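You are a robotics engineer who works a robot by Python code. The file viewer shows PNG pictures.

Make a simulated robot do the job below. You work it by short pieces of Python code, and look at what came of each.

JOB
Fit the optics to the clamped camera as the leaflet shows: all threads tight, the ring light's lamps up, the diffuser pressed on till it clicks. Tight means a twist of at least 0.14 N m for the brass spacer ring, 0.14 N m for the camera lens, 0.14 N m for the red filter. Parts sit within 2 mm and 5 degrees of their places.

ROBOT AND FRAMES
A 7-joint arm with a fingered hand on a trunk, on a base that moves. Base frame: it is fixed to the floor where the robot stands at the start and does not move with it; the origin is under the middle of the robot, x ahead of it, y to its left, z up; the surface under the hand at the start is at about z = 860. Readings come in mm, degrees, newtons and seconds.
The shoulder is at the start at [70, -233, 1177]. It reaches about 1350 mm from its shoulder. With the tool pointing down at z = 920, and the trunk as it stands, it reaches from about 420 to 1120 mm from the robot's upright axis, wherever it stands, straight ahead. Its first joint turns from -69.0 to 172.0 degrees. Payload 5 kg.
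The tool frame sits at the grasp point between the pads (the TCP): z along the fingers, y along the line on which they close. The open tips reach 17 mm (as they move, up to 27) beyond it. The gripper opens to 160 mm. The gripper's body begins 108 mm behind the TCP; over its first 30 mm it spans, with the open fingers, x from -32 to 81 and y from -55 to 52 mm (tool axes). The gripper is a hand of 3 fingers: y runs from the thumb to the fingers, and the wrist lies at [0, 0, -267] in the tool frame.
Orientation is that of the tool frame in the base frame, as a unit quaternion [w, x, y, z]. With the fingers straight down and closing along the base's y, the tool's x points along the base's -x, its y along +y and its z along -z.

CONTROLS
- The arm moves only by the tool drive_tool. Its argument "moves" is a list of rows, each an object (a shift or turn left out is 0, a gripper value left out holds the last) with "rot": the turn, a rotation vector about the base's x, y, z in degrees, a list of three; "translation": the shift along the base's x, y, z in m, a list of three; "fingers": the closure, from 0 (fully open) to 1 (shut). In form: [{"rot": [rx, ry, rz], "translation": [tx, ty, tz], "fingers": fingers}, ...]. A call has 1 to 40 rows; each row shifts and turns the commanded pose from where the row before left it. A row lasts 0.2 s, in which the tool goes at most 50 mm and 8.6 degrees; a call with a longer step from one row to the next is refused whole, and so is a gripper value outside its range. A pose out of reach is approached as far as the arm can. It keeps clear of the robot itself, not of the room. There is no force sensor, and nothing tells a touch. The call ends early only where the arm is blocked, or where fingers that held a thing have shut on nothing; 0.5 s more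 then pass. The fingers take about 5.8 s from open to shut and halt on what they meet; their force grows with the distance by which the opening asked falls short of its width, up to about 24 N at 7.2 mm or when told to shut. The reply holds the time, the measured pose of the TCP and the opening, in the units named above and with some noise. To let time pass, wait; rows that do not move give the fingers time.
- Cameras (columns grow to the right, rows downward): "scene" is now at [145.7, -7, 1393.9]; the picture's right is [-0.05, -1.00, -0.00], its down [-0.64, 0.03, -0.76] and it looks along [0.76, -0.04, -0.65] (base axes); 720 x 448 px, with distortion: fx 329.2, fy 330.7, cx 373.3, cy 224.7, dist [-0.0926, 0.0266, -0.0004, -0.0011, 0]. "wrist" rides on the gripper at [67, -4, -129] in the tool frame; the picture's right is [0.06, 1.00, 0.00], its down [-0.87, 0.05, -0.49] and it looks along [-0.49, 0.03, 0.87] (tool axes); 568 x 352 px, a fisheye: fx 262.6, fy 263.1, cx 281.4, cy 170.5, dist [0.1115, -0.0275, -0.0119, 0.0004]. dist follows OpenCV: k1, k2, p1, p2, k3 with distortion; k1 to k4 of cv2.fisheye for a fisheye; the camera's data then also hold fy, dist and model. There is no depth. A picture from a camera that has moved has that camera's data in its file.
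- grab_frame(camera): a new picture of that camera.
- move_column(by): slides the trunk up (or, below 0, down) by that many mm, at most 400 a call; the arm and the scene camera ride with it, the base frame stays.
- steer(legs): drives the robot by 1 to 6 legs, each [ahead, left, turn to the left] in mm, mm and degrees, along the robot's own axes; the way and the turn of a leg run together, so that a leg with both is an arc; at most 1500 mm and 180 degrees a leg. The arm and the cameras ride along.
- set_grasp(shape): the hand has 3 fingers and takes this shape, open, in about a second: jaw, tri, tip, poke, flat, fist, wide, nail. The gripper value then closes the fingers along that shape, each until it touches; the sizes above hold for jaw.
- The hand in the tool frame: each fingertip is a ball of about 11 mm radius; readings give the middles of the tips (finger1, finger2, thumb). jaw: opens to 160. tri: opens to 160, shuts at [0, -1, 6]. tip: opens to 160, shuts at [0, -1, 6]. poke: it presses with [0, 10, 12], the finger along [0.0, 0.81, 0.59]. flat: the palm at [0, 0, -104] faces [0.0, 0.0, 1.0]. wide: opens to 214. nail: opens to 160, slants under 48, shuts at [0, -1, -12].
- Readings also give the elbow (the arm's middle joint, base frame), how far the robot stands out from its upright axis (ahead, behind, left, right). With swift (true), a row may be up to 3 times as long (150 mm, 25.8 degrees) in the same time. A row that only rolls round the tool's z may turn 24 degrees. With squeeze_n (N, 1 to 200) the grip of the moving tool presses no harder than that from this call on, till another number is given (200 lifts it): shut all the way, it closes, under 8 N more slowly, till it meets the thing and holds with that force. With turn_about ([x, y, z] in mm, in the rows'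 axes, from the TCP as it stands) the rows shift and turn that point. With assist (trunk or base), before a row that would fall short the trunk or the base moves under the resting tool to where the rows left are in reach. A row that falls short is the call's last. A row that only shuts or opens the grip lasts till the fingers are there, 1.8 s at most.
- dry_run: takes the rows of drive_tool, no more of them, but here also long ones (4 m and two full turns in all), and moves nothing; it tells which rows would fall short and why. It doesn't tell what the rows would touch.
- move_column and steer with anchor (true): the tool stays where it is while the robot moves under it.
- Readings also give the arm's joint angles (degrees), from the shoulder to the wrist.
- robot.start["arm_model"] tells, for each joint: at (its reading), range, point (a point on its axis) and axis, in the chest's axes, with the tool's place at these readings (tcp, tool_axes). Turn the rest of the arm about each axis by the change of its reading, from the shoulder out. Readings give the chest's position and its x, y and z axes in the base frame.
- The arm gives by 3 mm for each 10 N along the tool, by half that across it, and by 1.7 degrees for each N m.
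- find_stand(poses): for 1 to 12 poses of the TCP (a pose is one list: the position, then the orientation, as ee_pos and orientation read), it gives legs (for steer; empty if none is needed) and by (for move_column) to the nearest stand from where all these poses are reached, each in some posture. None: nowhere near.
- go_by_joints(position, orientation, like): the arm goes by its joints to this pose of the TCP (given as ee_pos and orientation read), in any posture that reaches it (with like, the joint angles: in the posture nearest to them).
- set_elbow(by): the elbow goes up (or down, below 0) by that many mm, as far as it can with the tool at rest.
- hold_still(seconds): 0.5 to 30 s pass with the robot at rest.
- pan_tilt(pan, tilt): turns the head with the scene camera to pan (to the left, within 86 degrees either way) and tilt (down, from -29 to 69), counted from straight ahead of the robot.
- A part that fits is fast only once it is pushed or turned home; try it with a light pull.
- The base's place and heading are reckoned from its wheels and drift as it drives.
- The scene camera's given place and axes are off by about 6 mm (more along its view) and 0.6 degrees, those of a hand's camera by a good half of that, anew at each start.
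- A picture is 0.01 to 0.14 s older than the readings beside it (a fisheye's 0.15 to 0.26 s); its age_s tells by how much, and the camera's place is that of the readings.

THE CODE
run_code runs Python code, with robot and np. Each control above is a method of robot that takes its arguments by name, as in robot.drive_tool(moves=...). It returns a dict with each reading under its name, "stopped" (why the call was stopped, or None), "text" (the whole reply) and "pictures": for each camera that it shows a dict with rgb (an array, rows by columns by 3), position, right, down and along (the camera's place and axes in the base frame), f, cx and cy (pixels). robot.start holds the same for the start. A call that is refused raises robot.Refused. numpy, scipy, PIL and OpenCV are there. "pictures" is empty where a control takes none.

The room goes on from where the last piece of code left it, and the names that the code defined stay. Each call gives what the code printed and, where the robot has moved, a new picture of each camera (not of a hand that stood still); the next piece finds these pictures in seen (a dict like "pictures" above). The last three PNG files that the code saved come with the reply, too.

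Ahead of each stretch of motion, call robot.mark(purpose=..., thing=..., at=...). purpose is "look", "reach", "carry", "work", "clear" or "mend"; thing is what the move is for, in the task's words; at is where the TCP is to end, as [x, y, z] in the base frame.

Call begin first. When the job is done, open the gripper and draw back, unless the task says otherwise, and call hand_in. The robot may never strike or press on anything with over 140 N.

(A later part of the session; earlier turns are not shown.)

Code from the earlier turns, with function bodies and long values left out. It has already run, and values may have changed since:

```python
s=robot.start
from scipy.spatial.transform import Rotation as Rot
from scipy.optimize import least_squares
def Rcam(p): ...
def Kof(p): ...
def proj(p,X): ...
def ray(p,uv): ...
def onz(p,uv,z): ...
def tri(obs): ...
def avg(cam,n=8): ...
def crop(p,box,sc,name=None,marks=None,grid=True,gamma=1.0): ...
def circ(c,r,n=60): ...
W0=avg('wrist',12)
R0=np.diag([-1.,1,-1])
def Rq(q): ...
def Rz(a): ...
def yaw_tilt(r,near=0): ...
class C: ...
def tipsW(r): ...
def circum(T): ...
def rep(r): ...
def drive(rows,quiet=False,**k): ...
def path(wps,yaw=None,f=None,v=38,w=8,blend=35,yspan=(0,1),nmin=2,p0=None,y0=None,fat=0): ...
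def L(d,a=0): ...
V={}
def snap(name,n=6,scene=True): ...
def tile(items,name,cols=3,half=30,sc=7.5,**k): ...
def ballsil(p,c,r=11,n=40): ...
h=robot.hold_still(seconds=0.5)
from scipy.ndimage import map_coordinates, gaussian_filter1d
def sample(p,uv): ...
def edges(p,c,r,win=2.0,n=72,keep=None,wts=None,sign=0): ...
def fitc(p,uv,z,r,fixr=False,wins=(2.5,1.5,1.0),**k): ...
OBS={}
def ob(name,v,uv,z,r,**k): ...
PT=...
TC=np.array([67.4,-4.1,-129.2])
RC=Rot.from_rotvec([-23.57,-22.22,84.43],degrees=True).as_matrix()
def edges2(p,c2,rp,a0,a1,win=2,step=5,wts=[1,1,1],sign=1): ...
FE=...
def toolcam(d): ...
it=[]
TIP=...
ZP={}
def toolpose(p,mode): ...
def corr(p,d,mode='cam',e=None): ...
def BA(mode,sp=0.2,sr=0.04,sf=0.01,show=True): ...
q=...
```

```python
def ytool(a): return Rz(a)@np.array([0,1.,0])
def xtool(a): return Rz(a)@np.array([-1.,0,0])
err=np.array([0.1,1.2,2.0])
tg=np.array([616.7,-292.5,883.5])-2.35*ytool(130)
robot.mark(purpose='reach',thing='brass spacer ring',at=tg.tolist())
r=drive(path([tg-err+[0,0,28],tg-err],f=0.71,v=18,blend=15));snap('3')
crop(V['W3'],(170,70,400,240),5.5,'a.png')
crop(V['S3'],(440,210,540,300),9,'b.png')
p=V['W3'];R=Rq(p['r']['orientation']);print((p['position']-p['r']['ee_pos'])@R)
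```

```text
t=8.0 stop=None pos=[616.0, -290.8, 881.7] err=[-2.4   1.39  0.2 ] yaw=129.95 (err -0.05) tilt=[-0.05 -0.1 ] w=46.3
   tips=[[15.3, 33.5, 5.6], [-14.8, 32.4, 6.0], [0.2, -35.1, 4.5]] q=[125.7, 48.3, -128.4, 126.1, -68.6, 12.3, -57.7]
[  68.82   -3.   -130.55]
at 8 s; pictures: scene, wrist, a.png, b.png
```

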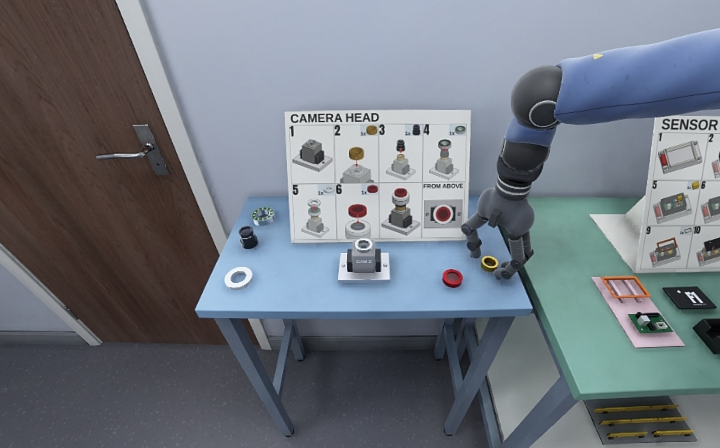

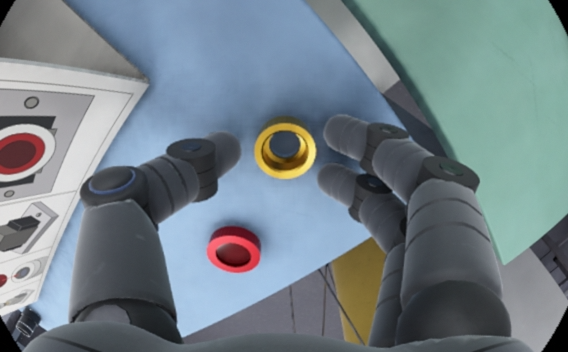

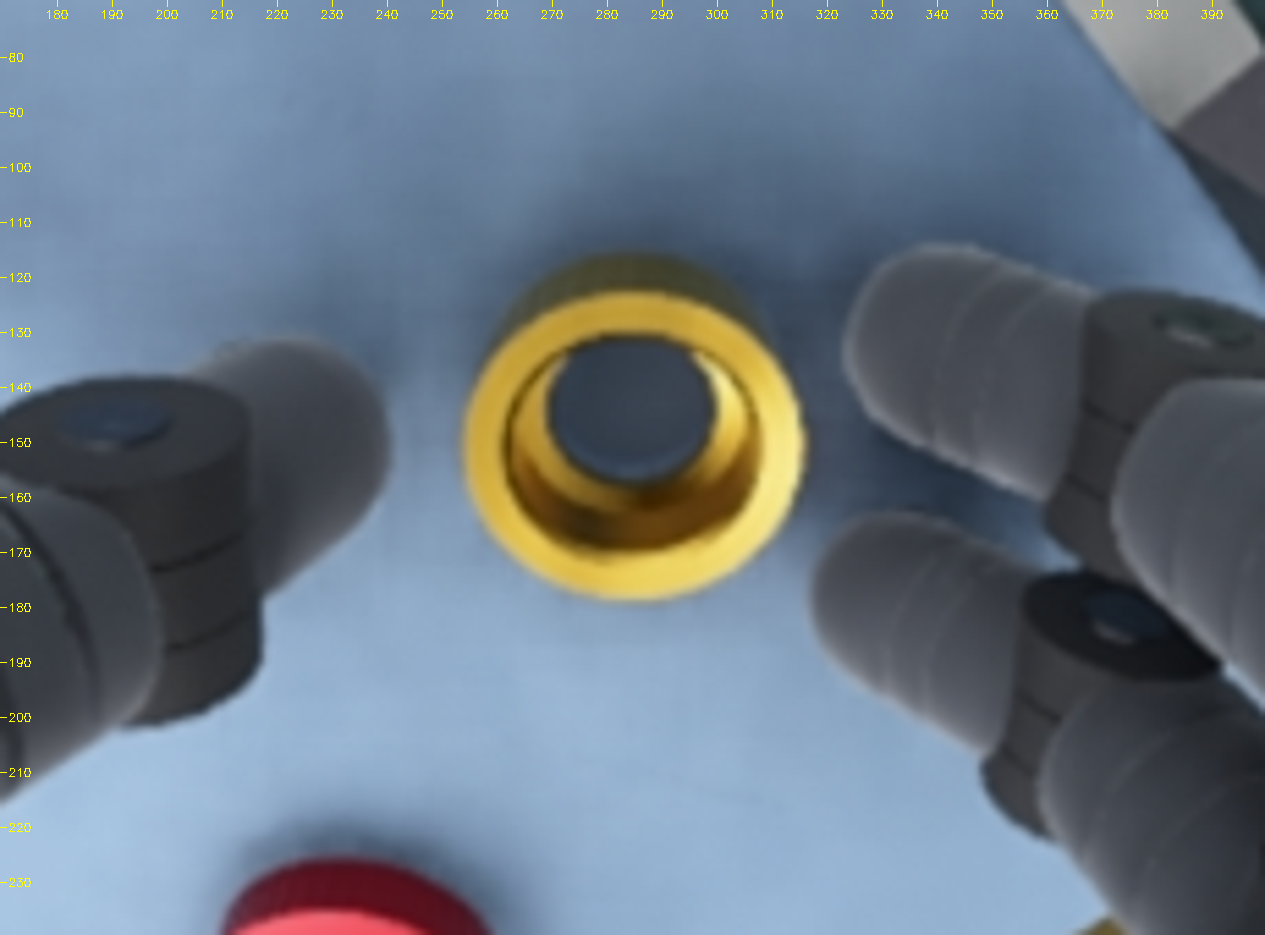

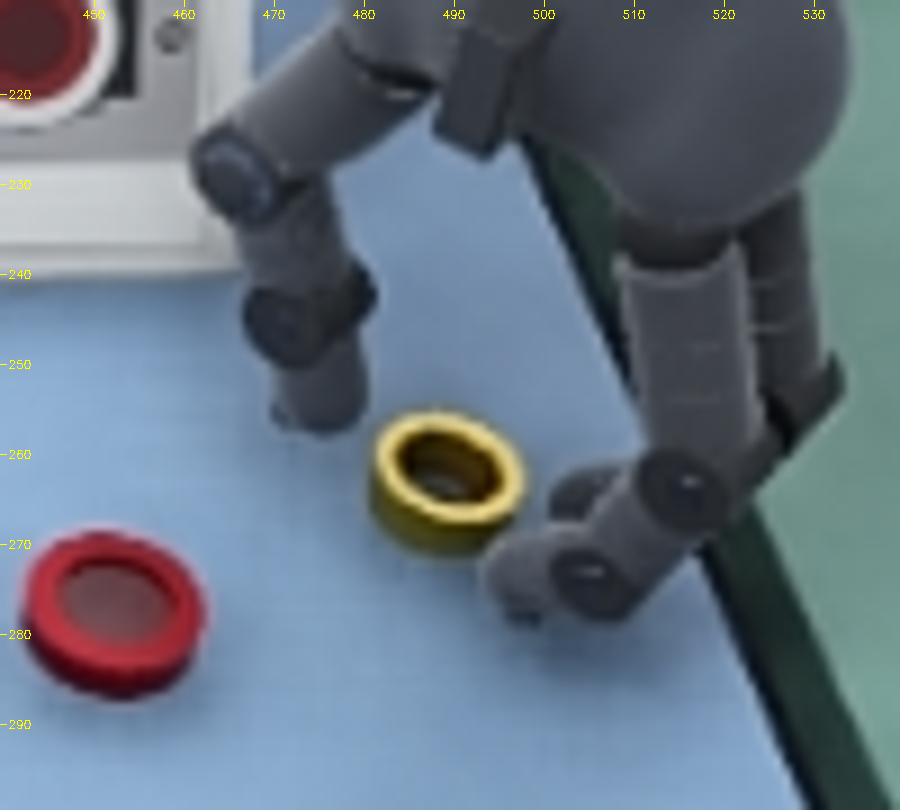

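```python
it=[ob('sp','W3',(285,150),880,17.6,wts=[1,0,-1],sign=-1),ob('fil','W3',(233,253),877,21,wts=[1,-1,0],sign=-1),ob('sp','S3',(489,261.2),880,17,wts=[1,0,0],sign=-1),('W3',149,83)]
tile(it,'a.png',cols=2,half=38,sc=7)
for k in [('sp','W3'),('fil','W3'),('sp','S3')]: PT[k]=tuple(OBS[k]['uv'])
def intool(v,E,r,dw,z0=0):
    q=toolcam(dw)
    def f(x): return np.linalg.norm(onz(q,E,x[2])[:,:2]-x[:2],axis=1)-r
    c=onz(q,E,z0).mean(0);return least_squares(f,c,loss='cauchy',f_scale=.2).x
for m,a,b in [('cam',.2,.04),('ee',.2,.04),('ee2',.25,.08),('ee',1,.15)]:
    B=BA(m,a,b,show=2 if a==1 else 1)
dw=B[0]
for R_ in (17.5,17.7,18):
    a=intool('W2',OBS[('sp','W2')]['E'],R_,dw);b=intool('W3',OBS[('sp','W3')]['E'],R_,dw);print(R_,a,b,Rz(130)@R0@(a-b))
for R_ in (21,21.3):
    a=intool('W2',OBS[('fil','W2')]['E'],R_,dw);b=intool('W3',OBS[('fil','W3')]['E'],R_,dw);print(R_,a,b,Rz(130)@R0@(a-b))
for m in('cam','ee'): print(m,toolpose(V['W3'],m)[0]-toolpose(V['W2'],m)[0])
```

```text
sp W3 [ 617.43 -297.33  880.  ] 17.16 [284.74 152.04] 0.1 72
fil W3 [ 585.89 -208.43  877.  ] 20.51 [232.76 254.94] 0.14 72
sp S3 [ 617.84 -283.91  880.  ] 17.61 [489.49 261.37] 0.1 72
cam 0.2 0.04 0.01 chi2 70.1570702245566 dof 57 
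 dw [ 0.21  2.52 -1.44  0.02  0.04 -0.31 -0.  ] [0.44 0.43 0.74 0.11 0.1  0.11 0.01] 
 ds [ -0.08  -0.73 -10.94  -0.12   0.45   0.58  -0.  ]
   cam [627.78 -16.67 936.97] [0.39 0.47 0.96]
   dif [612.23 254.56 871.4 ] [0.91 0.89 1.27]
   fil [ 580.79 -200.89  873.88] [0.43 0.53 0.96]
   pNR [585.08 -68.87 872.01] [0.45 0.56 1.  ]
   sp [ 613.93 -293.43  875.79] [0.48 0.37 1.11]
{('lfBR', 'W0'): array([0.04, 0.66])}
ee 0.2 0.04 0.01 chi2 67.7071449750825 dof 57 
 dw [ 0.32  2.51 -1.45 -0.04 -0.08 -0.56 -0.  ] [0.44 0.43 0.74 0.11 0.1  0.11 0.01] 
 ds [ 0.55 -0.84 -9.61 -0.01  0.37  0.38 -0.  ]
   cam [628.28 -16.54 938.3 ] [0.39 0.47 0.95]
   dif [612.25 253.83 872.31] [0.91 0.89 1.27]
   fil [ 582.63 -200.97  874.91] [0.43 0.53 0.96]
   pNR [586.13 -69.03 873.16] [0.45 0.56 1.  ]
   sp [ 615.98 -292.58  877.95] [0.48 0.37 1.11]
{('fil', 'S0'): array([-0.04,  0.46])}
ee2 0.25 0.08 0.01 chi2 55.65960308477878 dof 57 
 dw [ 0.56  2.42 -1.31 -0.07 -0.14 -0.53 -0.  ] [0.46 0.44 0.75 0.12 0.11 0.12 0.01] 
 ds [ 0.37 -0.48 -9.59  0.02  0.38  0.35 -0.  ]
   cam [628.4 -16.6 938.1] [0.45 0.53 0.99]
   dif [612.58 253.89 871.97] [1.03 0.98 1.33]
   fil [ 582.71 -200.93  875.12] [0.49 0.59 1.02]
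   pNR [586.2  -69.07 873.06] [0.51 0.61 1.04]
   sp [ 615.91 -292.57  878.22] [0.53 0.43 1.2 ]
{}
ee 1 0.15 0.01 chi2 28.098020763410645 dof 57 
 dw [ 0.69  2.35 -1.03 -0.1  -0.18 -0.42 -0.  ] [0.52 0.51 0.79 0.16 0.14 0.15 0.01] 
 ds [ 0.56 -0.48 -9.    0.02  0.37  0.36 -0.  ]
   cam [628.74 -16.77 937.71] [0.75 0.85 1.28]
   dif [613.32 253.97 871.39] [1.38 1.64 1.7 ]
   fil [ 582.63 -200.79  875.4 ] [0.78 0.83 1.35]
   pNR [586.53 -69.18 872.84] [0.8  0.89 1.4 ]
   sp [ 615.67 -292.29  878.42] [0.82 0.76 1.55]
   S0 [-0.07  0.08  0.06  0.02  0.   -0.04]
   S2 [-0.01 -0.09  0.11 -0.02 -0.02 -0.  ]
   S3 [-0.04 -0.02 -0.03 -0.    0.01 -0.01]
   W0 [ 0.18  0.37  0.28 -0.02  0.03  0.05]
   W1 [ 0.47 -0.91 -0.59 -0.09 -0.06  0.05]
   W2 [-0.78 -0.04 -0.64 -0.    0.05  0.01]
   W3 [ 0.26  0.61  0.81  0.09  0.02 -0.02]
{}
17.5 [15.6   5.09 64.28] [1.68 1.86 3.57] [  6.47 -12.74 -60.7 ]
17.7 [15.03  5.19 66.51] [0.95 1.92 5.11] [  6.55 -12.88 -61.4 ]
18 [14.16  5.33 69.86] [-0.15  2.01  7.43] [  6.66 -13.1  -62.44]
21 [-75.03 -28.12  68.71] [-88.67 -31.52   6.26] [  6.17 -12.64 -62.45]
21.3 [-77.04 -28.48  71.57] [-90.88 -31.92   8.22] [  6.25 -12.81 -63.35]
cam [  6.42 -14.41 -65.32]
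ee [  4.8 -13.1 -65.2]
at 8 s; pictures: a.png
```

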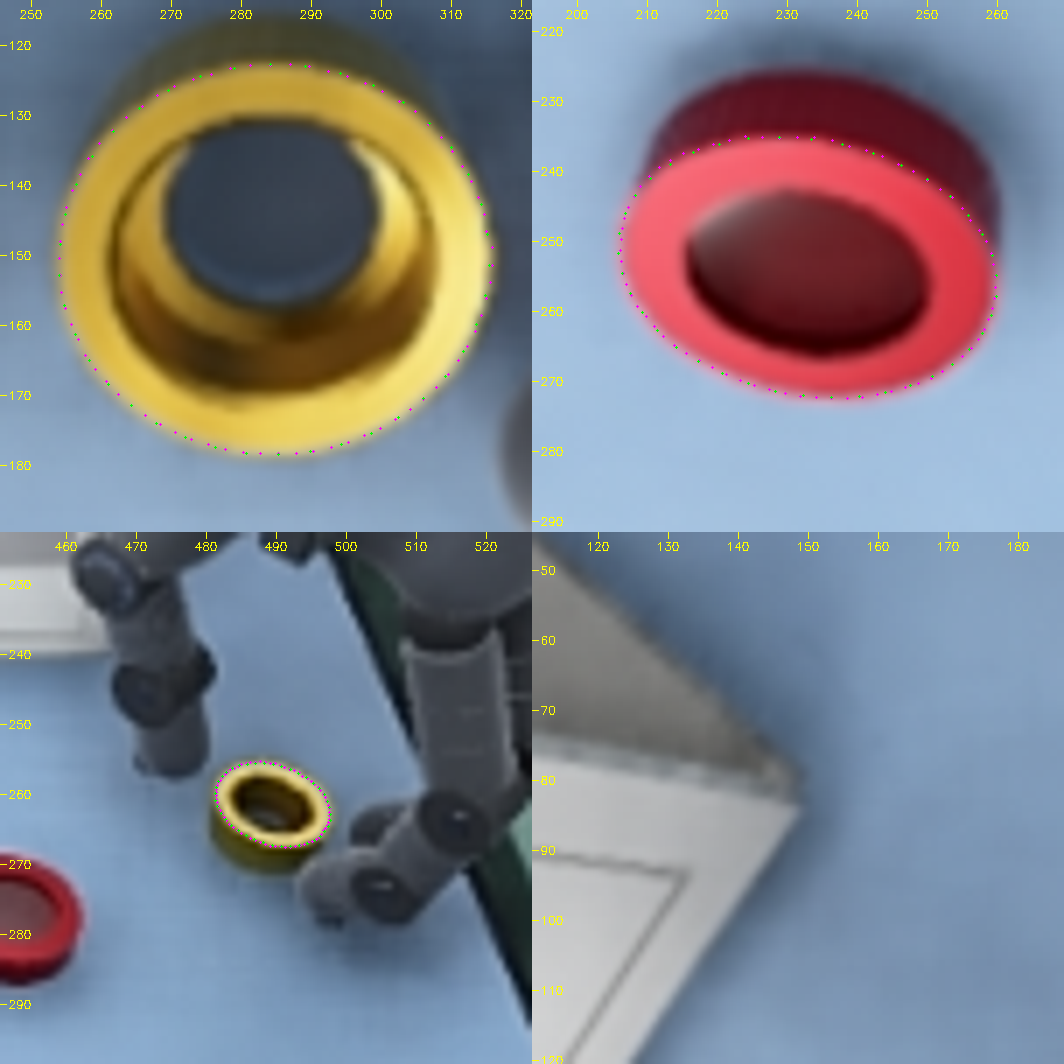

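```python
PT[('lfBR','W3')]=(149.1,83.9)
W0['cmd']=(np.array(s['ee_pos']),0.)
def toolpose(p,mode):
    Rc=Rcam(p)@RC.T
    if mode=='cam': return p['position']-Rc@TC,Rc
    if mode=='ee': return np.array(p['r']['ee_pos']),Rc
    if mode=='cmd': return p['cmd'][0],Rz(p['cmd'][1])@R0
    if mode=='cmd2': return p['cmd'][0],Rc
    if mode=='mix':
        Rm=Rot.from_matrix([Rc,Rq(p['r']['orientation'])]).mean().as_matrix()
        return (np.array(p['r']['ee_pos'])+p['position']-Rm@TC)/2,Rm
    return np.array(p['r']['ee_pos']),Rq(p['r']['orientation'])
for m in('cmd','cmd2','mix','cam','ee2'):
    B=BA(m,.3,.08,show=1)
    B=BA(m,.3,.08,sf=1,show=0)
```

```text
cmd 0.3 0.08 0.01 chi2 35.068081840507084 dof 59 
 dw [ 0.53  2.56 -0.71 -0.05 -0.11 -0.48 -0.  ] [0.46 0.44 0.75 0.12 0.11 0.12 0.01] 
 ds [ 2.13  0.26 -9.35 -0.01  0.3   0.27 -0.  ]
   cam [629.16 -17.48 935.47] [0.46 0.51 0.98]
   dif [613.47 254.44 868.26] [1.04 0.95 1.33]
   fil [ 583.47 -202.04  873.37] [0.47 0.56 0.99]
   pNR [587.2  -70.14 870.3 ] [0.51 0.59 1.02]
   sp [ 616.69 -293.77  876.3 ] [0.51 0.43 1.13]
{}
cmd 0.3 0.08 1 chi2 33.42078045951705 dof 59 
 dw [ 0.45  2.53 -0.44 -0.07 -0.07 -0.48 -0.16] [0.5  0.44 1.   0.12 0.14 0.12 0.32] 
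 ds [ 2.45  0.31 -4.01 -0.01  0.27  0.29 -0.82]
cmd2 0.3 0.08 0.01 chi2 36.075563527719076 dof 59 
 dw [ 0.57  2.46 -0.63 -0.1  -0.11 -0.55 -0.  ] [0.46 0.44 0.75 0.12 0.11 0.12 0.01] 
 ds [ 2.23  0.09 -9.73 -0.05  0.27  0.32 -0.  ]
   cam [628.82 -17.19 935.55] [0.46 0.51 0.98]
   dif [612.85 254.67 869.01] [1.04 0.96 1.33]
   fil [ 583.09 -201.79  873.15] [0.48 0.56 0.99]
   pNR [586.65 -69.75 870.42] [0.51 0.59 1.02]
   sp [ 616.47 -293.56  875.85] [0.52 0.43 1.13]
{}
cmd2 0.3 0.08 1 chi2 34.53503008464373 dof 59 
 dw [ 0.49  2.43 -0.35 -0.12 -0.08 -0.55 -0.16] [0.5  0.44 0.99 0.12 0.14 0.12 0.32] 
 ds [ 2.55  0.13 -4.63 -0.04  0.24  0.34 -0.78]
mix 0.3 0.08 0.01 chi2 46.29703294702461 dof 59 
 dw [ 0.46  2.46 -1.34 -0.04 -0.09 -0.43 -0.  ] [0.46 0.44 0.75 0.12 0.11 0.12 0.01] 
 ds [ 0.23 -0.82 -9.99 -0.06  0.42  0.43 -0.  ]
   cam [628.18 -16.77 937.58] [0.46 0.51 0.98]
   dif [612.56 254.06 871.51] [1.03 0.95 1.33]
   fil [ 581.92 -200.99  874.77] [0.48 0.56 0.99]
   pNR [585.77 -69.12 872.55] [0.51 0.59 1.02]
   sp [ 615.07 -292.97  877.3 ] [0.52 0.43 1.13]
{}
mix 0.3 0.08 1 chi2 41.875628706605184 dof 59 
 dw [ 0.11  2.36 -0.22 -0.09  0.06 -0.43 -0.56] [0.5  0.44 0.99 0.12 0.14 0.12 0.31] 
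 ds [ 1.05 -1.04 -5.78 -0.07  0.33  0.49 -0.84]
cam 0.3 0.08 0.01 chi2 51.85853999044027 dof 59 
 dw [ 0.37  2.54 -1.42  0.01 -0.07 -0.36 -0.  ] [0.46 0.44 0.75 0.12 0.11 0.12 0.01] 
 ds [  0.17  -0.97 -10.22  -0.09   0.47   0.45  -0.  ]
   cam [628.04 -17.28 937.46] [0.46 0.51 0.98]
   dif [612.53 253.65 871.22] [1.03 0.96 1.33]
   fil [ 581.32 -201.42  874.95] [0.48 0.56 1.  ]
   pNR [585.51 -69.52 872.5 ] [0.51 0.59 1.03]
   sp [ 614.4  -293.58  877.24] [0.52 0.43 1.13]
{('lfBR', 'W0'): array([0.08, 0.5 ])}
cam 0.3 0.08 1 chi2 44.00928718978685 dof 59 
 dw [-0.14  2.41  0.22 -0.06  0.14 -0.36 -0.81] [0.5  0.44 0.99 0.12 0.14 0.12 0.31] 
 ds [ 1.31 -1.35 -6.43 -0.11  0.34  0.53 -0.89]
ee2 0.3 0.08 0.01 chi2 57.4825353550928 dof 59 
 dw [ 0.57  2.39 -1.23 -0.07 -0.11 -0.48 -0.  ] [0.46 0.44 0.75 0.12 0.11 0.12 0.01] 
 ds [ 0.2  -0.65 -9.91 -0.03  0.37  0.42 -0.  ]
   cam [628.31 -16.24 937.57] [0.46 0.51 0.98]
   dif [612.65 254.6  871.66] [1.03 0.95 1.32]
   fil [ 582.4  -200.54  874.54] [0.48 0.56 0.99]
   pNR [585.97 -68.7  872.48] [0.51 0.59 1.02]
   sp [ 615.57 -292.39  877.32] [0.51 0.43 1.13]
{}
ee2 0.3 0.08 1 chi2 55.11435040303528 dof 59 
 dw [ 0.37  2.33 -0.59 -0.11 -0.03 -0.48 -0.33] [0.5  0.44 1.   0.12 0.14 0.12 0.31] 
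 ds [ 0.73 -0.72 -5.23 -0.03  0.32  0.46 -0.8 ]
at 8 s; pictures: none, as the robot has not moved
```

```python
B=BA('cmd',.3,.08,show=0);dw,ds=B[0],B[1]
tg=C.pos+0.8*xtool(130);tg[2]=877.8
robot.mark(purpose='reach',thing='brass spacer ring',at=tg.tolist())
r=drive(path([tg],f=0.74)+[{'fingers':1.0}],squeeze_n=12);snap('4')
print(r['text']);print(circum(r['fingertips']))
it=[ob('spH','W4',(285,153),877,17.6,wts=[1,0,-1],sign=-1)]
print(intool('W4',OBS[('spH','W4')]['E'],17.7,dw))
crop(V['W4'],(170,70,400,240),5.5,'a.png',marks=it[0][3])
crop(V['S4'],(440,210,540,300),9,'b.png')
```

```text
cmd 0.3 0.08 0.01 chi2 35.068081840507084 dof 59 
 dw [ 0.53  2.56 -0.71 -0.05 -0.11 -0.48 -0.  ] [0.46 0.44 0.75 0.12 0.11 0.12 0.01] 
 ds [ 2.13  0.26 -9.35 -0.01  0.3   0.27 -0.  ]
t=9.9 stop=None pos=[616.0, -291.6, 879.0] err=[-2.91  1.2   1.2 ] yaw=129.95 (err -0.05) tilt=[ 0. -0.] w=26.7
   tips=[[14.7, 24.0, 6.1], [-14.7, 23.7, 5.7], [0.6, -24.2, 3.8]] q=[125.3, 48.4, -128.5, 125.9, -68.4, 11.9, -57.9]
time_s: 9.9
ee_pos: [616.0, -291.6, 879.0]
orientation: [0.0, 0.906, -0.423, 0.0]
gripper_width: 26.7
shape: jaw
fingertips: [[14.7, 24.0, 6.1], [-14.7, 23.7, 5.7], [0.6, -24.2, 3.8]]
joint angles: [125.3, 48.4, -128.5, 125.9, -68.4, 11.9, -57.9]
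elbow: [405.0, -632.9, 1385.6]
joints allow a turn about the tool's z of: [230.0, -110.0]
trunk travel left (down, up): [-567.0, 373.0]
robot x, y, heading: [0.4, 1.4, 0.0]
stands out: [686.0, 280.0, 280.0, 735.0]
chest position: [4.5, -4.5, 1178.0]
chest axes: [[1.0, 0.0, -0.0038], [0.0, 1.0, 0.0045], [0.0038, -0.0045, 1.0]]
head pan, tilt: [-2.8, 39.9]
(array([0.22, 2.07]), np.float64(26.2755740416432))
spH W4 [ 616.79 -296.67  877.  ] 19.44 [285.58 154.51] 0.37 47
[  7.6    1.64 -11.92]
at 10 s; pictures: scene, wrist, a.png, b.png
```

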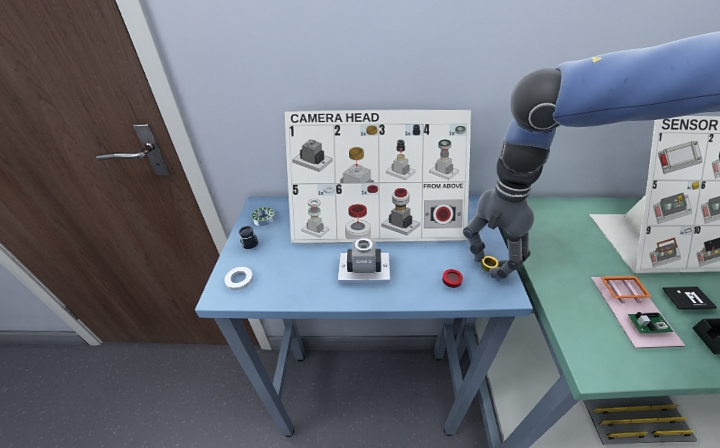

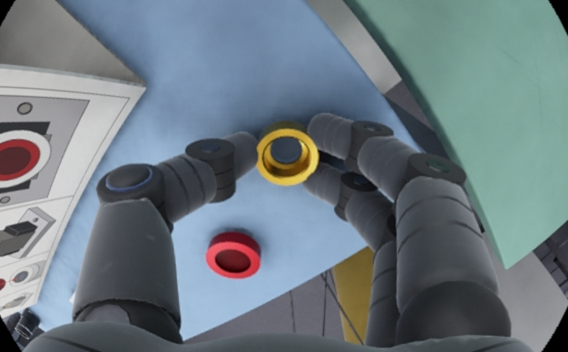

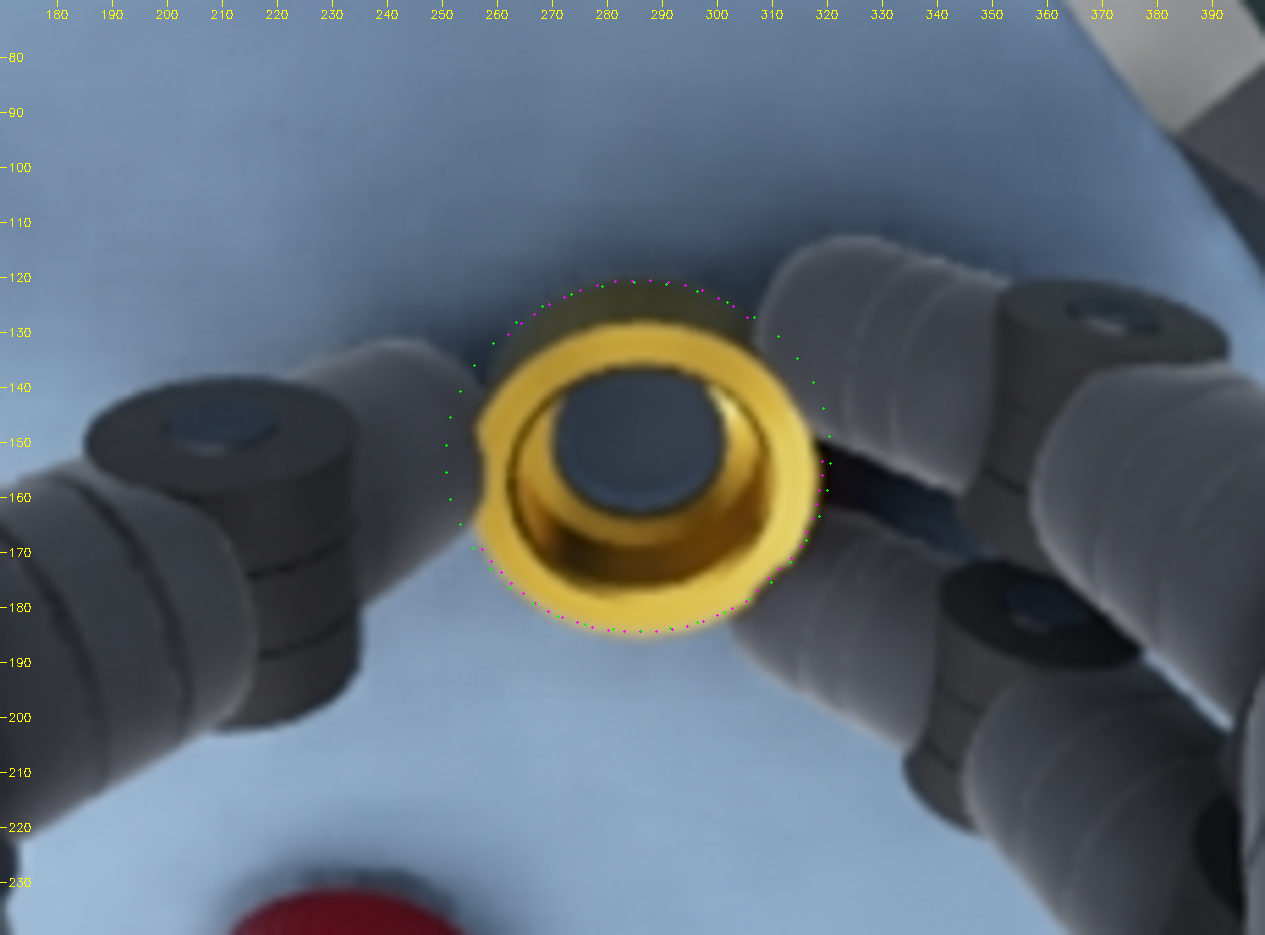

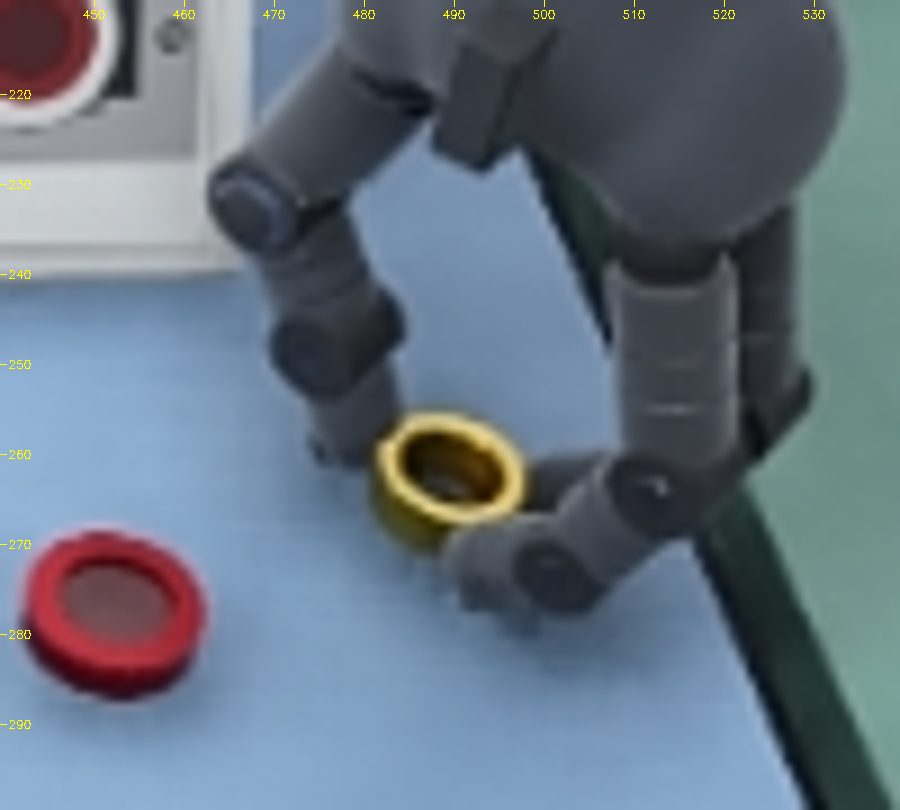

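```python
def CV(v): return corr(V[v],dw if v[0]=='W' else ds,'cmd')
def TV(v):
    q=toolcam(dw);q['rgb']=V[v]['rgb'];return q
def held(v,c,r,**k):
    q=TV(v);F=fitc(q,proj(q,c)[0],c[2],r,**k);x=intool(v,F['E'],r,dw,c[2])
    print('held',v,F['c'],'r',round(F['r'],2),'| by size',x,'rms',round(F['rms'],2),len(F['E']));F['x']=x
    F['marks']=[(F['E'],(255,0,255)),(proj(q,circ(F['c'],F['r'],40)),(0,255,0))];return F
def world(v,c,r,**k):
    q=CV(v);F=fitc(q,proj(q,c)[0],c[2],r,**k)
    print('world',v,F['c'],'r',round(F['r'],2),'rms',round(F['rms'],2),len(F['E']))
    F['marks']=[(F['E'],(255,0,255)),(proj(q,circ(F['c'],F['r'],40)),(0,255,0))];return F
F=held('W4',[0.2,2,1.6],17.7,wts=[1,0,-1],sign=-1)
M=np.array([629.0,-17.3,935.5])
tg=np.r_[M[:2],975]-2.1*ytool(245)
robot.mark(purpose='carry',thing='brass spacer ring',at=tg.tolist())
rows=path([C.pos+[0,0,105],tg+[0,-40,8],tg],yaw=245,blend=70,yspan=(0.05,1))
print(robot.dry_run(moves=rows)['text'])
r=drive(rows);snap('5')
F=held('W5',[0.2,2,1.6],17.7,wts=[1,0,-1],sign=-1)
crop(V['W5'],(170,50,400,220),5.5,'a.png',marks=F['marks']+[(proj(CV('W5'),circ(M,17.7)),(255,0,0)),(proj(CV('W5'),circ(M,12.9)),(255,0,0))])
crop(V['S5'],(315,185,415,285),9,'b.png')
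```

```text
held W4 [-1.28  3.01  1.6 ] r 17.92 | by size [-0.45  2.94 -0.04] rms 0.11 69
every row is in reach
fingertips at the last pose, as now bent (base frame): [[653.0, -12.0, 970.0], [640.0, -38.0, 970.0], [604.0, -5.0, 972.0]]
t=14.0 stop=None pos=[624.5, -15.2, 976.8] err=[-2.6   1.21  1.8 ] yaw=245.09 (err 0.09) tilt=[0.1  0.06] w=26.7
   tips=[[14.7, 24.0, 6.1], [-14.7, 23.7, 5.7], [0.4, -23.4, 4.3]] q=[129.4, 20.3, -118.5, 119.6, -60.5, 25.2, -148.5]
held W5 [-1.41  2.89  1.6 ] r 17.66 | by size [-1.57  2.91  1.94] rms 0.12 68
at 14 s; pictures: scene, wrist, a.png, b.png
```

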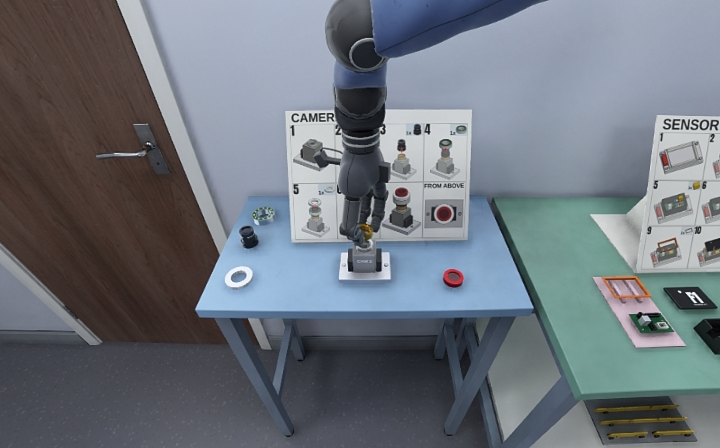

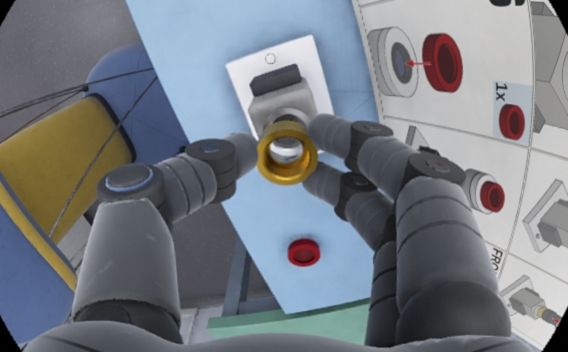

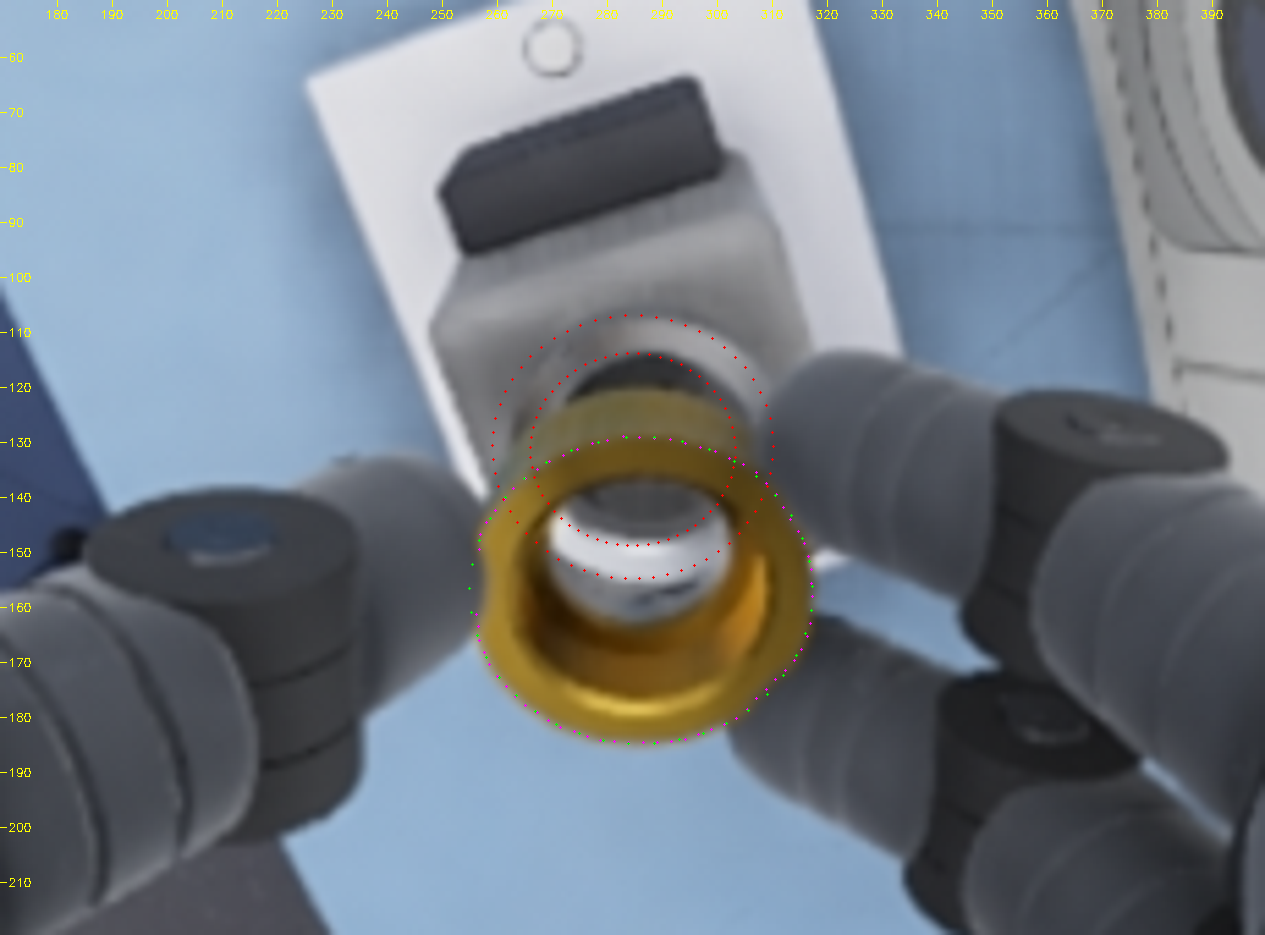

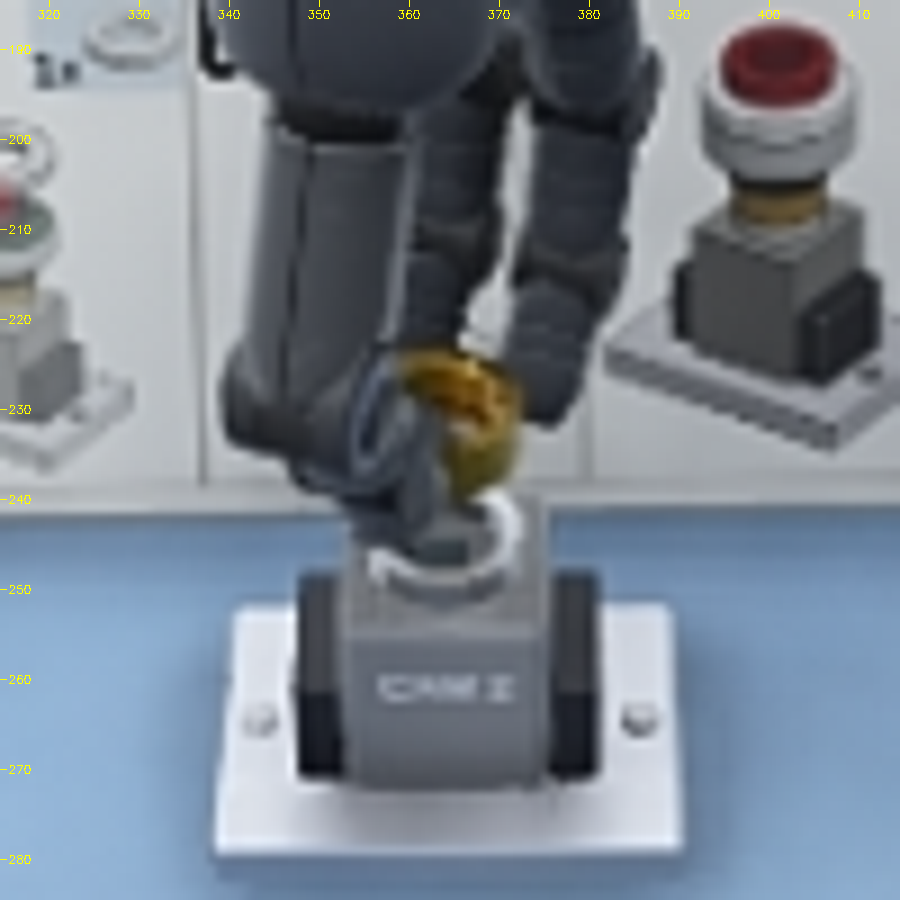

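```python
g=[1,1,1]
a=world('W5',M,12.9,wts=g,sign=1,keep=[(232,305),(45,130)],fixr=True)
b=world('W5',M,17.7,wts=g,sign=-1,keep=[(270,320),(55,122)],fixr=True)
fl=[583.4,-202,873.3]
for v in('W2','W3','W4','W5'): c=world(v,fl,21.3,wts=[1,-1,0],sign=-1)
for v in('W2','W3','W4','S0','S3','S4'): world(v,[616.6,-293.7,876.2],17.7,wts=[1,0,-1] if v[0]=='W' else [1,0,0],sign=-1)
d=held('W4',[-1.3,3,17.6],9.5,wts=[1,0,-1],sign=1,keep=[(-30,210)]);e=held('W5',[-1.3,3,17.6],9.5,wts=[1,0,-1],sign=1,keep=[(-30,210)])
tile([('W5',286,130,a['marks']+b['marks']),('W5',303,252,c['marks']),('W4',286,150,d['marks']),('W5',286,150,e['marks'])],'a.png',cols=2,half=34,sc=8)
X=B[2];print({k:proj(CV('W5'),X[k]) for k in('pNL','pFL','pFR')})
tile([('W5',225,64),('W5',312,34)],'b.png',cols=2,half=11,sc=12)
```

```text
world W5 [630.96 -17.76 935.5 ] r 12.9 rms 0.28 30
world W5 [631.03 -18.85 935.5 ] r 17.7 rms 0.16 22
world W2 [ 583.06 -201.76  873.3 ] r 21.28 rms 0.11 72
world W3 [ 584.32 -202.33  873.3 ] r 21.22 rms 0.12 72
world W4 [ 582.91 -200.77  873.3 ] r 21.49 rms 0.12 72
world W5 [ 584.37 -204.84  873.3 ] r 21.0 rms 0.12 72
world W2 [ 616.15 -293.41  876.2 ] r 17.88 rms 0.1 72
world W3 [ 617.39 -294.02  876.2 ] r 17.69 rms 0.09 72
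world W4 [ 615.79 -293.76  876.2 ] r 17.93 rms 0.12 69
world S0 [ 617.16 -294.05  876.2 ] r 17.87 rms 0.13 72
world S3 [ 617.   -293.92  876.2 ] r 17.92 rms 0.09 72
world S4 [ 616.9  -294.32  876.2 ] r 17.89 rms 0.13 72
held W4 [-3.3  2.9 17.6] r 9.92 | by size [-0.4   2.63 11.32] rms 0.11 49
held W5 [-2.45  3.12 17.6 ] r 10.24 | by size [2.56 2.62 6.66] rms 0.12 49
{'pNL': array([[222.63,  62.78]]), 'pFL': array([[310.02,  32.94]]), 'pFR': array([[340.39, 145.97]])}
at 14 s; pictures: a.png, b.png
```

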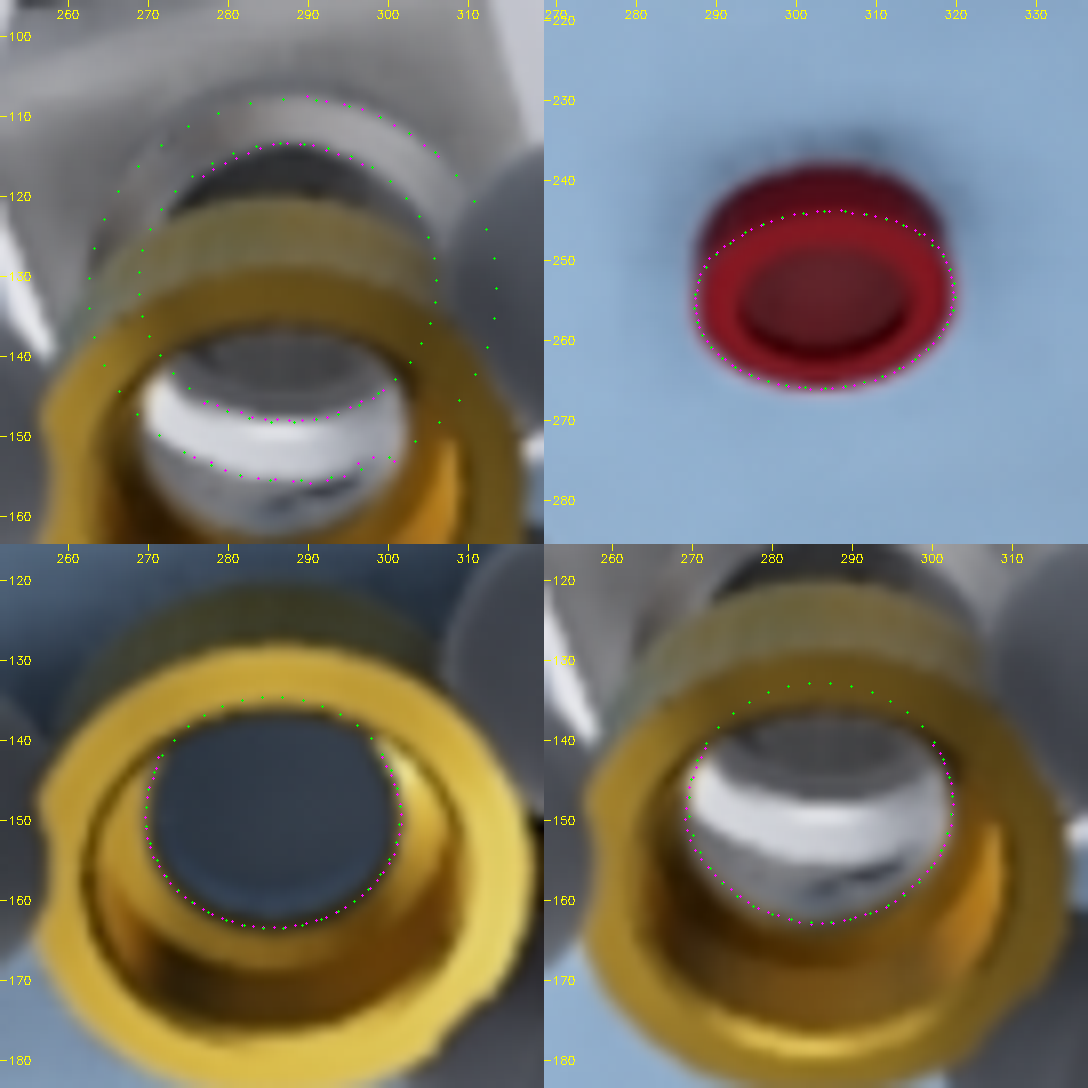

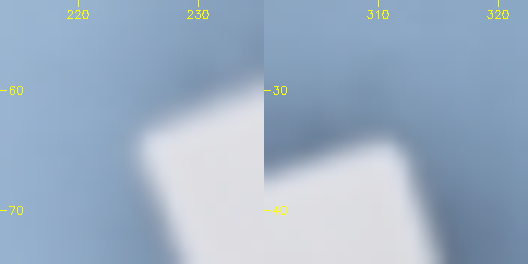

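```python
def axfit(q,sets,c0,free_r=(),fixz=False):
    # sets: list of (E,depth along +z of the frame,r)
    def f(x):
        n=np.r_[np.radians(x[3:5]),1];n/=np.linalg.norm(n);res=[]
        for i,(E,d,r_) in enumerate(sets):
            if i in free_r: r_=x[5+list(free_r).index(i)]
            c=x[:3]+n*d;v=ray(q,E);P=q['position']+v*(((c-q['position'])@n)/(v@n))[:,None];res.append(np.linalg.norm(P-c,axis=1)-r_)
        if fixz: res.append(np.ones(50)*(x[2]-c0[2]))
        return np.concatenate(res)
    o=least_squares(f,np.r_[c0,0,0,[sets[i][2] for i in free_r]],loss='cauchy',f_scale=.15);return o.x,np.median(abs(o.fun))
its=[]
for v,c in(('W3',[0.95,1.92,5.1]),('W4',[-1.3,3,1.6]),('W5',[-1.4,2.9,1.6])):
    q=TV(v);c=np.array(c)
    E1=edges(q,c,17.8,1.5,n=120,keep=[(205,510)]);E2=edges(q,c+[0,0,12],17.8,2,n=120,keep=[(230,305)]);E3=edges(q,c+[0,0,10.3],9.7,2,n=120,keep=[(-20,200)])
    print(v,axfit(q,[(E1,0,17.8)],c),axfit(q,[(E1,0,17.8),(E2,12,17.8)],c),axfit(q,[(E1,0,17.8),(E2,12,17.8),(E3,10.3,9.7)],c,free_r=(2,)))
    its.append((v,286,150,[(np.vstack([E1,E2,E3]),(255,0,255))]))
tile(its,'a.png',half=38,sc=6)
PT[('pNL','W5')]=(224.7,63.8);PT[('pFL','W5')]=(311.8,33.4);PT[('fil','W5')]=tuple(world('W5',fl,21.3,wts=[1,-1,0],sign=-1)['uv']);PT[('cam','W5')]=tuple((a['uv']+b['uv'])/2)
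for m in('cmd','ee2','cam','mix'): B_=BA(m,.6,.1,show=2)
```

```text
W3 (array([0.6 , 1.9 , 5.61, 0.11, 0.36]), np.float64(0.03774141265718178)) (array([0.94, 1.83, 4.83, 1.07, 0.25]), np.float64(0.05213105224671111)) (array([ 1.01,  1.82,  4.67,  1.22, -0.34,  9.53]), np.float64(0.0629712183598432))
W4 (array([-0.55,  2.87,  0.08,  0.45, -0.1 ]), np.float64(0.04880496172264159)) (array([-0.1 ,  2.81, -0.85,  1.5 , -0.33]), np.float64(0.06891239462511933)) (array([-0.16,  2.82, -0.72,  1.24, -0.75,  9.56]), np.float64(0.06042534148852141))
W5 (array([-1.62,  2.94,  2.03,  0.09, -0.42]), np.float64(0.09793075452842359)) (array([-0.07,  2.77, -1.2 ,  3.24, -1.31]), np.float64(0.12464360859562618)) (array([-0.03,  2.78, -1.28,  3.39, -1.28,  9.72]), np.float64(0.14636788341561058))
world W5 [ 584.37 -204.84  873.3 ] r 21.0 rms 0.12 72
cmd 0.6 0.1 0.01 chi2 37.70557036634387 dof 67 
 dw [ 0.34  2.85 -0.61  0.04 -0.12 -0.45 -0.  ] [0.42 0.39 0.68 0.1  0.1  0.12 0.01] 
 ds [ 2.39 -0.29 -8.45 -0.02  0.3   0.22 -0.  ]
   cam [629.89 -17.83 935.39] [0.41 0.43 0.86]
   dif [614.08 253.89 868.08] [0.94 0.95 1.26]
   fil [ 583.84 -202.32  874.02] [0.46 0.49 0.9 ]
   pNR [587.71 -70.57 870.57] [0.46 0.5  0.95]
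   sp [ 616.91 -293.74  877.15] [0.53 0.49 1.  ]
   S0 [-0.01  0.    0.01  0.01 -0.   -0.01]
   S2 [-0.02 -0.05  0.05 -0.01 -0.01  0.  ]
   S3 [-0.02  0.   -0.02  0.    0.01 -0.  ]
   W0 [ 0.33  0.21 -0.27 -0.01 -0.01  0.03]
   W1 [ 0.79 -0.29  0.03  0.02 -0.09 -0.02]
   W2 [ 0.23 -0.24  0.02 -0.   -0.02  0.01]
   W3 [-0.61  0.22  0.36  0.02  0.05  0.03]
   W5 [-0.7   0.15 -0.18  0.07  0.01 -0.03]
{}
ee2 0.6 0.1 0.01 chi2 46.96758269640568 dof 67 
 dw [ 0.76  2.82 -0.86  0.06 -0.17 -0.5  -0.  ] [0.42 0.39 0.68 0.1  0.1  0.12 0.01] 
 ds [ 1.02 -0.95 -9.62 -0.05  0.33  0.29 -0.  ]
   cam [628.49 -16.61 937.29] [0.41 0.43 0.86]
   dif [612.56 254.34 870.71] [0.94 0.95 1.26]
   fil [ 582.56 -201.07  875.38] [0.46 0.49 0.9 ]
   pNR [586.13 -69.24 872.43] [0.46 0.5  0.95]
   sp [ 615.6  -292.44  878.42] [0.53 0.49 1.  ]
   S0 [-0.03  0.02  0.03  0.02  0.   -0.01]
   S2 [ 0.01 -0.04  0.04 -0.01 -0.01  0.  ]
   S3 [-0.02 -0.01 -0.02 -0.    0.01 -0.01]
   W0 [ 0.2   0.65  0.09  0.07 -0.02  0.04]
   W1 [ 0.39 -0.81 -0.46 -0.12 -0.06  0.08]
   W2 [-0.81 -0.15 -0.42  0.01  0.09 -0.03]
   W3 [ 0.34  0.38  1.13  0.09 -0.01  0.02]
   W5 [-0.08 -0.04 -0.4   0.06 -0.02 -0.06]
{}
cam 0.6 0.1 0.01 chi2 50.30322213252845 dof 67 
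 dw [ 0.83  2.81 -1.05  0.09 -0.2  -0.39 -0.  ] [0.42 0.4  0.69 0.1  0.1  0.12 0.01] 
 ds [  0.76  -1.25 -10.    -0.07   0.44   0.31  -0.  ]
   cam [628.02 -17.7  937.86] [0.41 0.43 0.86]
   dif [612.52 253.11 870.87] [0.94 0.95 1.26]
   fil [ 581.77 -202.09  876.15] [0.46 0.49 0.9 ]
   pNR [585.69 -70.09 872.94] [0.46 0.5  0.95]
   sp [ 614.66 -293.61  878.82] [0.53 0.49 1.  ]
   S0 [-0.01  0.04  0.04  0.02  0.   -0.02]
   S2 [ 0.02 -0.04  0.06 -0.02 -0.02  0.01]
   S3 [-0.04 -0.02 -0.03 -0.    0.02 -0.01]
   W0 [ 0.35  0.35  0.4  -0.07 -0.04  0.07]
   W1 [-0.52 -0.76  0.33 -0.    0.03  0.08]
   W2 [ 0.08 -0.31 -0.81 -0.09  0.01  0.01]
   W3 [ 0.02  0.93  0.76  0.1   0.01 -0.01]
   W5 [ 0.1  -0.2  -0.75  0.06 -0.02 -0.11]
{}
mix 0.6 0.1 0.01 chi2 43.61288810581422 dof 67 
 dw [ 0.8   2.82 -0.94  0.08 -0.18 -0.46 -0.  ] [0.42 0.39 0.69 0.1  0.1  0.12 0.01] 
 ds [ 0.92 -1.1  -9.78 -0.06  0.38  0.29 -0.  ]
   cam [628.24 -17.13 937.58] [0.41 0.43 0.86]
   dif [612.48 253.73 870.79] [0.94 0.95 1.26]
   fil [ 582.19 -201.57  875.74] [0.46 0.49 0.9 ]
   pNR [585.91 -69.65 872.68] [0.46 0.5  0.95]
   sp [ 615.16 -293.01  878.59] [0.53 0.49 1.  ]
   S0 [-0.02  0.03  0.04  0.02  0.   -0.02]
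   S2 [ 0.02 -0.04  0.05 -0.02 -0.01  0.01]
   S3 [-0.03 -0.01 -0.02 -0.    0.01 -0.01]
   W0 [ 0.27  0.53  0.24  0.01 -0.03  0.06]
   W1 [-0.06 -0.82 -0.07 -0.07 -0.01  0.08]
   W2 [-0.34 -0.19 -0.61 -0.04  0.04 -0.01]
   W3 [0.13 0.63 0.95 0.1  0.01 0.01]
   W5 [ 0.04 -0.14 -0.58  0.06 -0.03 -0.08]
{}
at 14 s; pictures: a.png
```

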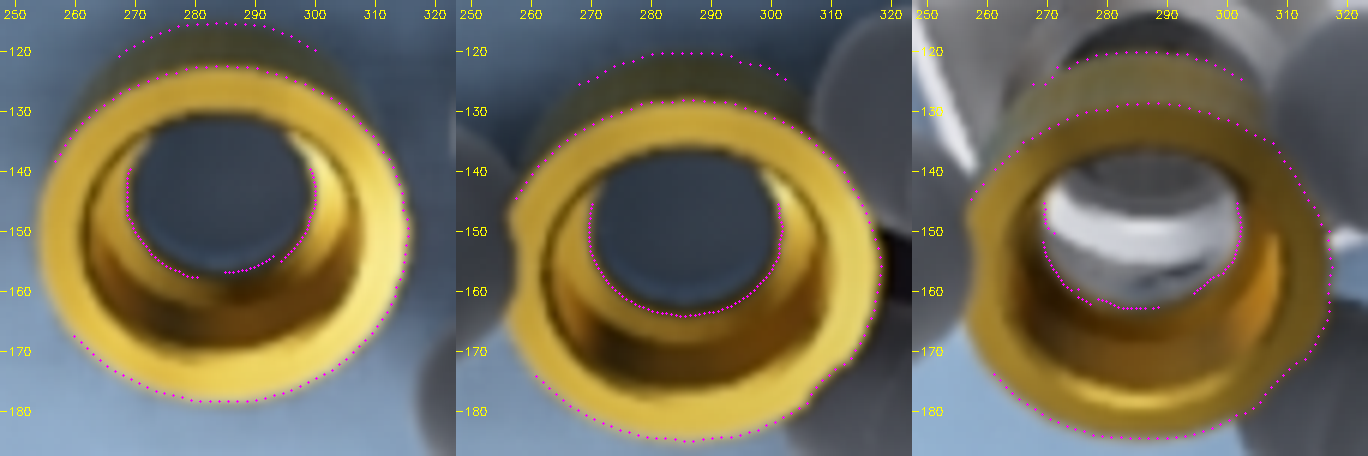

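```python
B=BA('cmd',.6,.1,show=0);dw,ds=B[0],B[1]
F=held('W5',[-0.5,2.9,0.3],17.8,wts=[1,0,-1],sign=-1)
mt=onz(TV('W5'),PT[('cam','W5')],39.5)[0];print(mt)
d=mt-F['c'];tg=C.pos+d[0]*xtool(C.yaw)+d[1]*ytool(C.yaw);tg[2]=951;print(d,tg)
robot.mark(purpose='carry',thing='brass spacer ring',at=tg.tolist())
r=drive(path([tg+[0,0,12],tg],v=6,blend=5));snap('6')
F=held('W6',[-0.5,2.9,0.3],17.8,wts=[1,0,-1],sign=-1)
X=B[2];M=X['cam']
crop(V['W6'],(170,20,400,220),5,'a.png',marks=F['marks']+[(proj(CV('W6'),[X['pNL'],X['pFL']]),(255,0,0))])
crop(V['S6'],(315,185,415,285),9,'b.png')
```

```text
cmd 0.6 0.1 0.01 chi2 37.70557036634387 dof 67 
 dw [ 0.34  2.85 -0.61  0.04 -0.12 -0.45 -0.  ] [0.42 0.39 0.68 0.1  0.1  0.12 0.01] 
 ds [ 2.39 -0.29 -8.45 -0.02  0.3   0.22 -0.  ]
held W5 [-0.82  2.59  0.3 ] r 17.47 | by size [-2.06  2.71  2.79] rms 0.14 68
[-0.09  4.11 39.5 ]
[ 0.73  1.52 39.2 ] [628.78 -16.39 951.  ]
t=15.7 stop=None pos=[625.7, -16.6, 951.7] err=[-3.08 -0.21  0.7 ] yaw=245.00 (err -0.00) tilt=[-0.22  0.13] w=26.7
   tips=[[14.6, 23.5, 5.9], [-14.7, 23.7, 5.7], [0.4, -23.4, 4.5]] q=[127.4, 20.1, -119.2, 119.5, -60.0, 23.1, -148.4]
held W6 [-1.17  2.52  0.3 ] r 17.57 | by size [-2.03  2.6   2.02] rms 0.2 68
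at 16 s; pictures: scene, wrist, a.png, b.png
```

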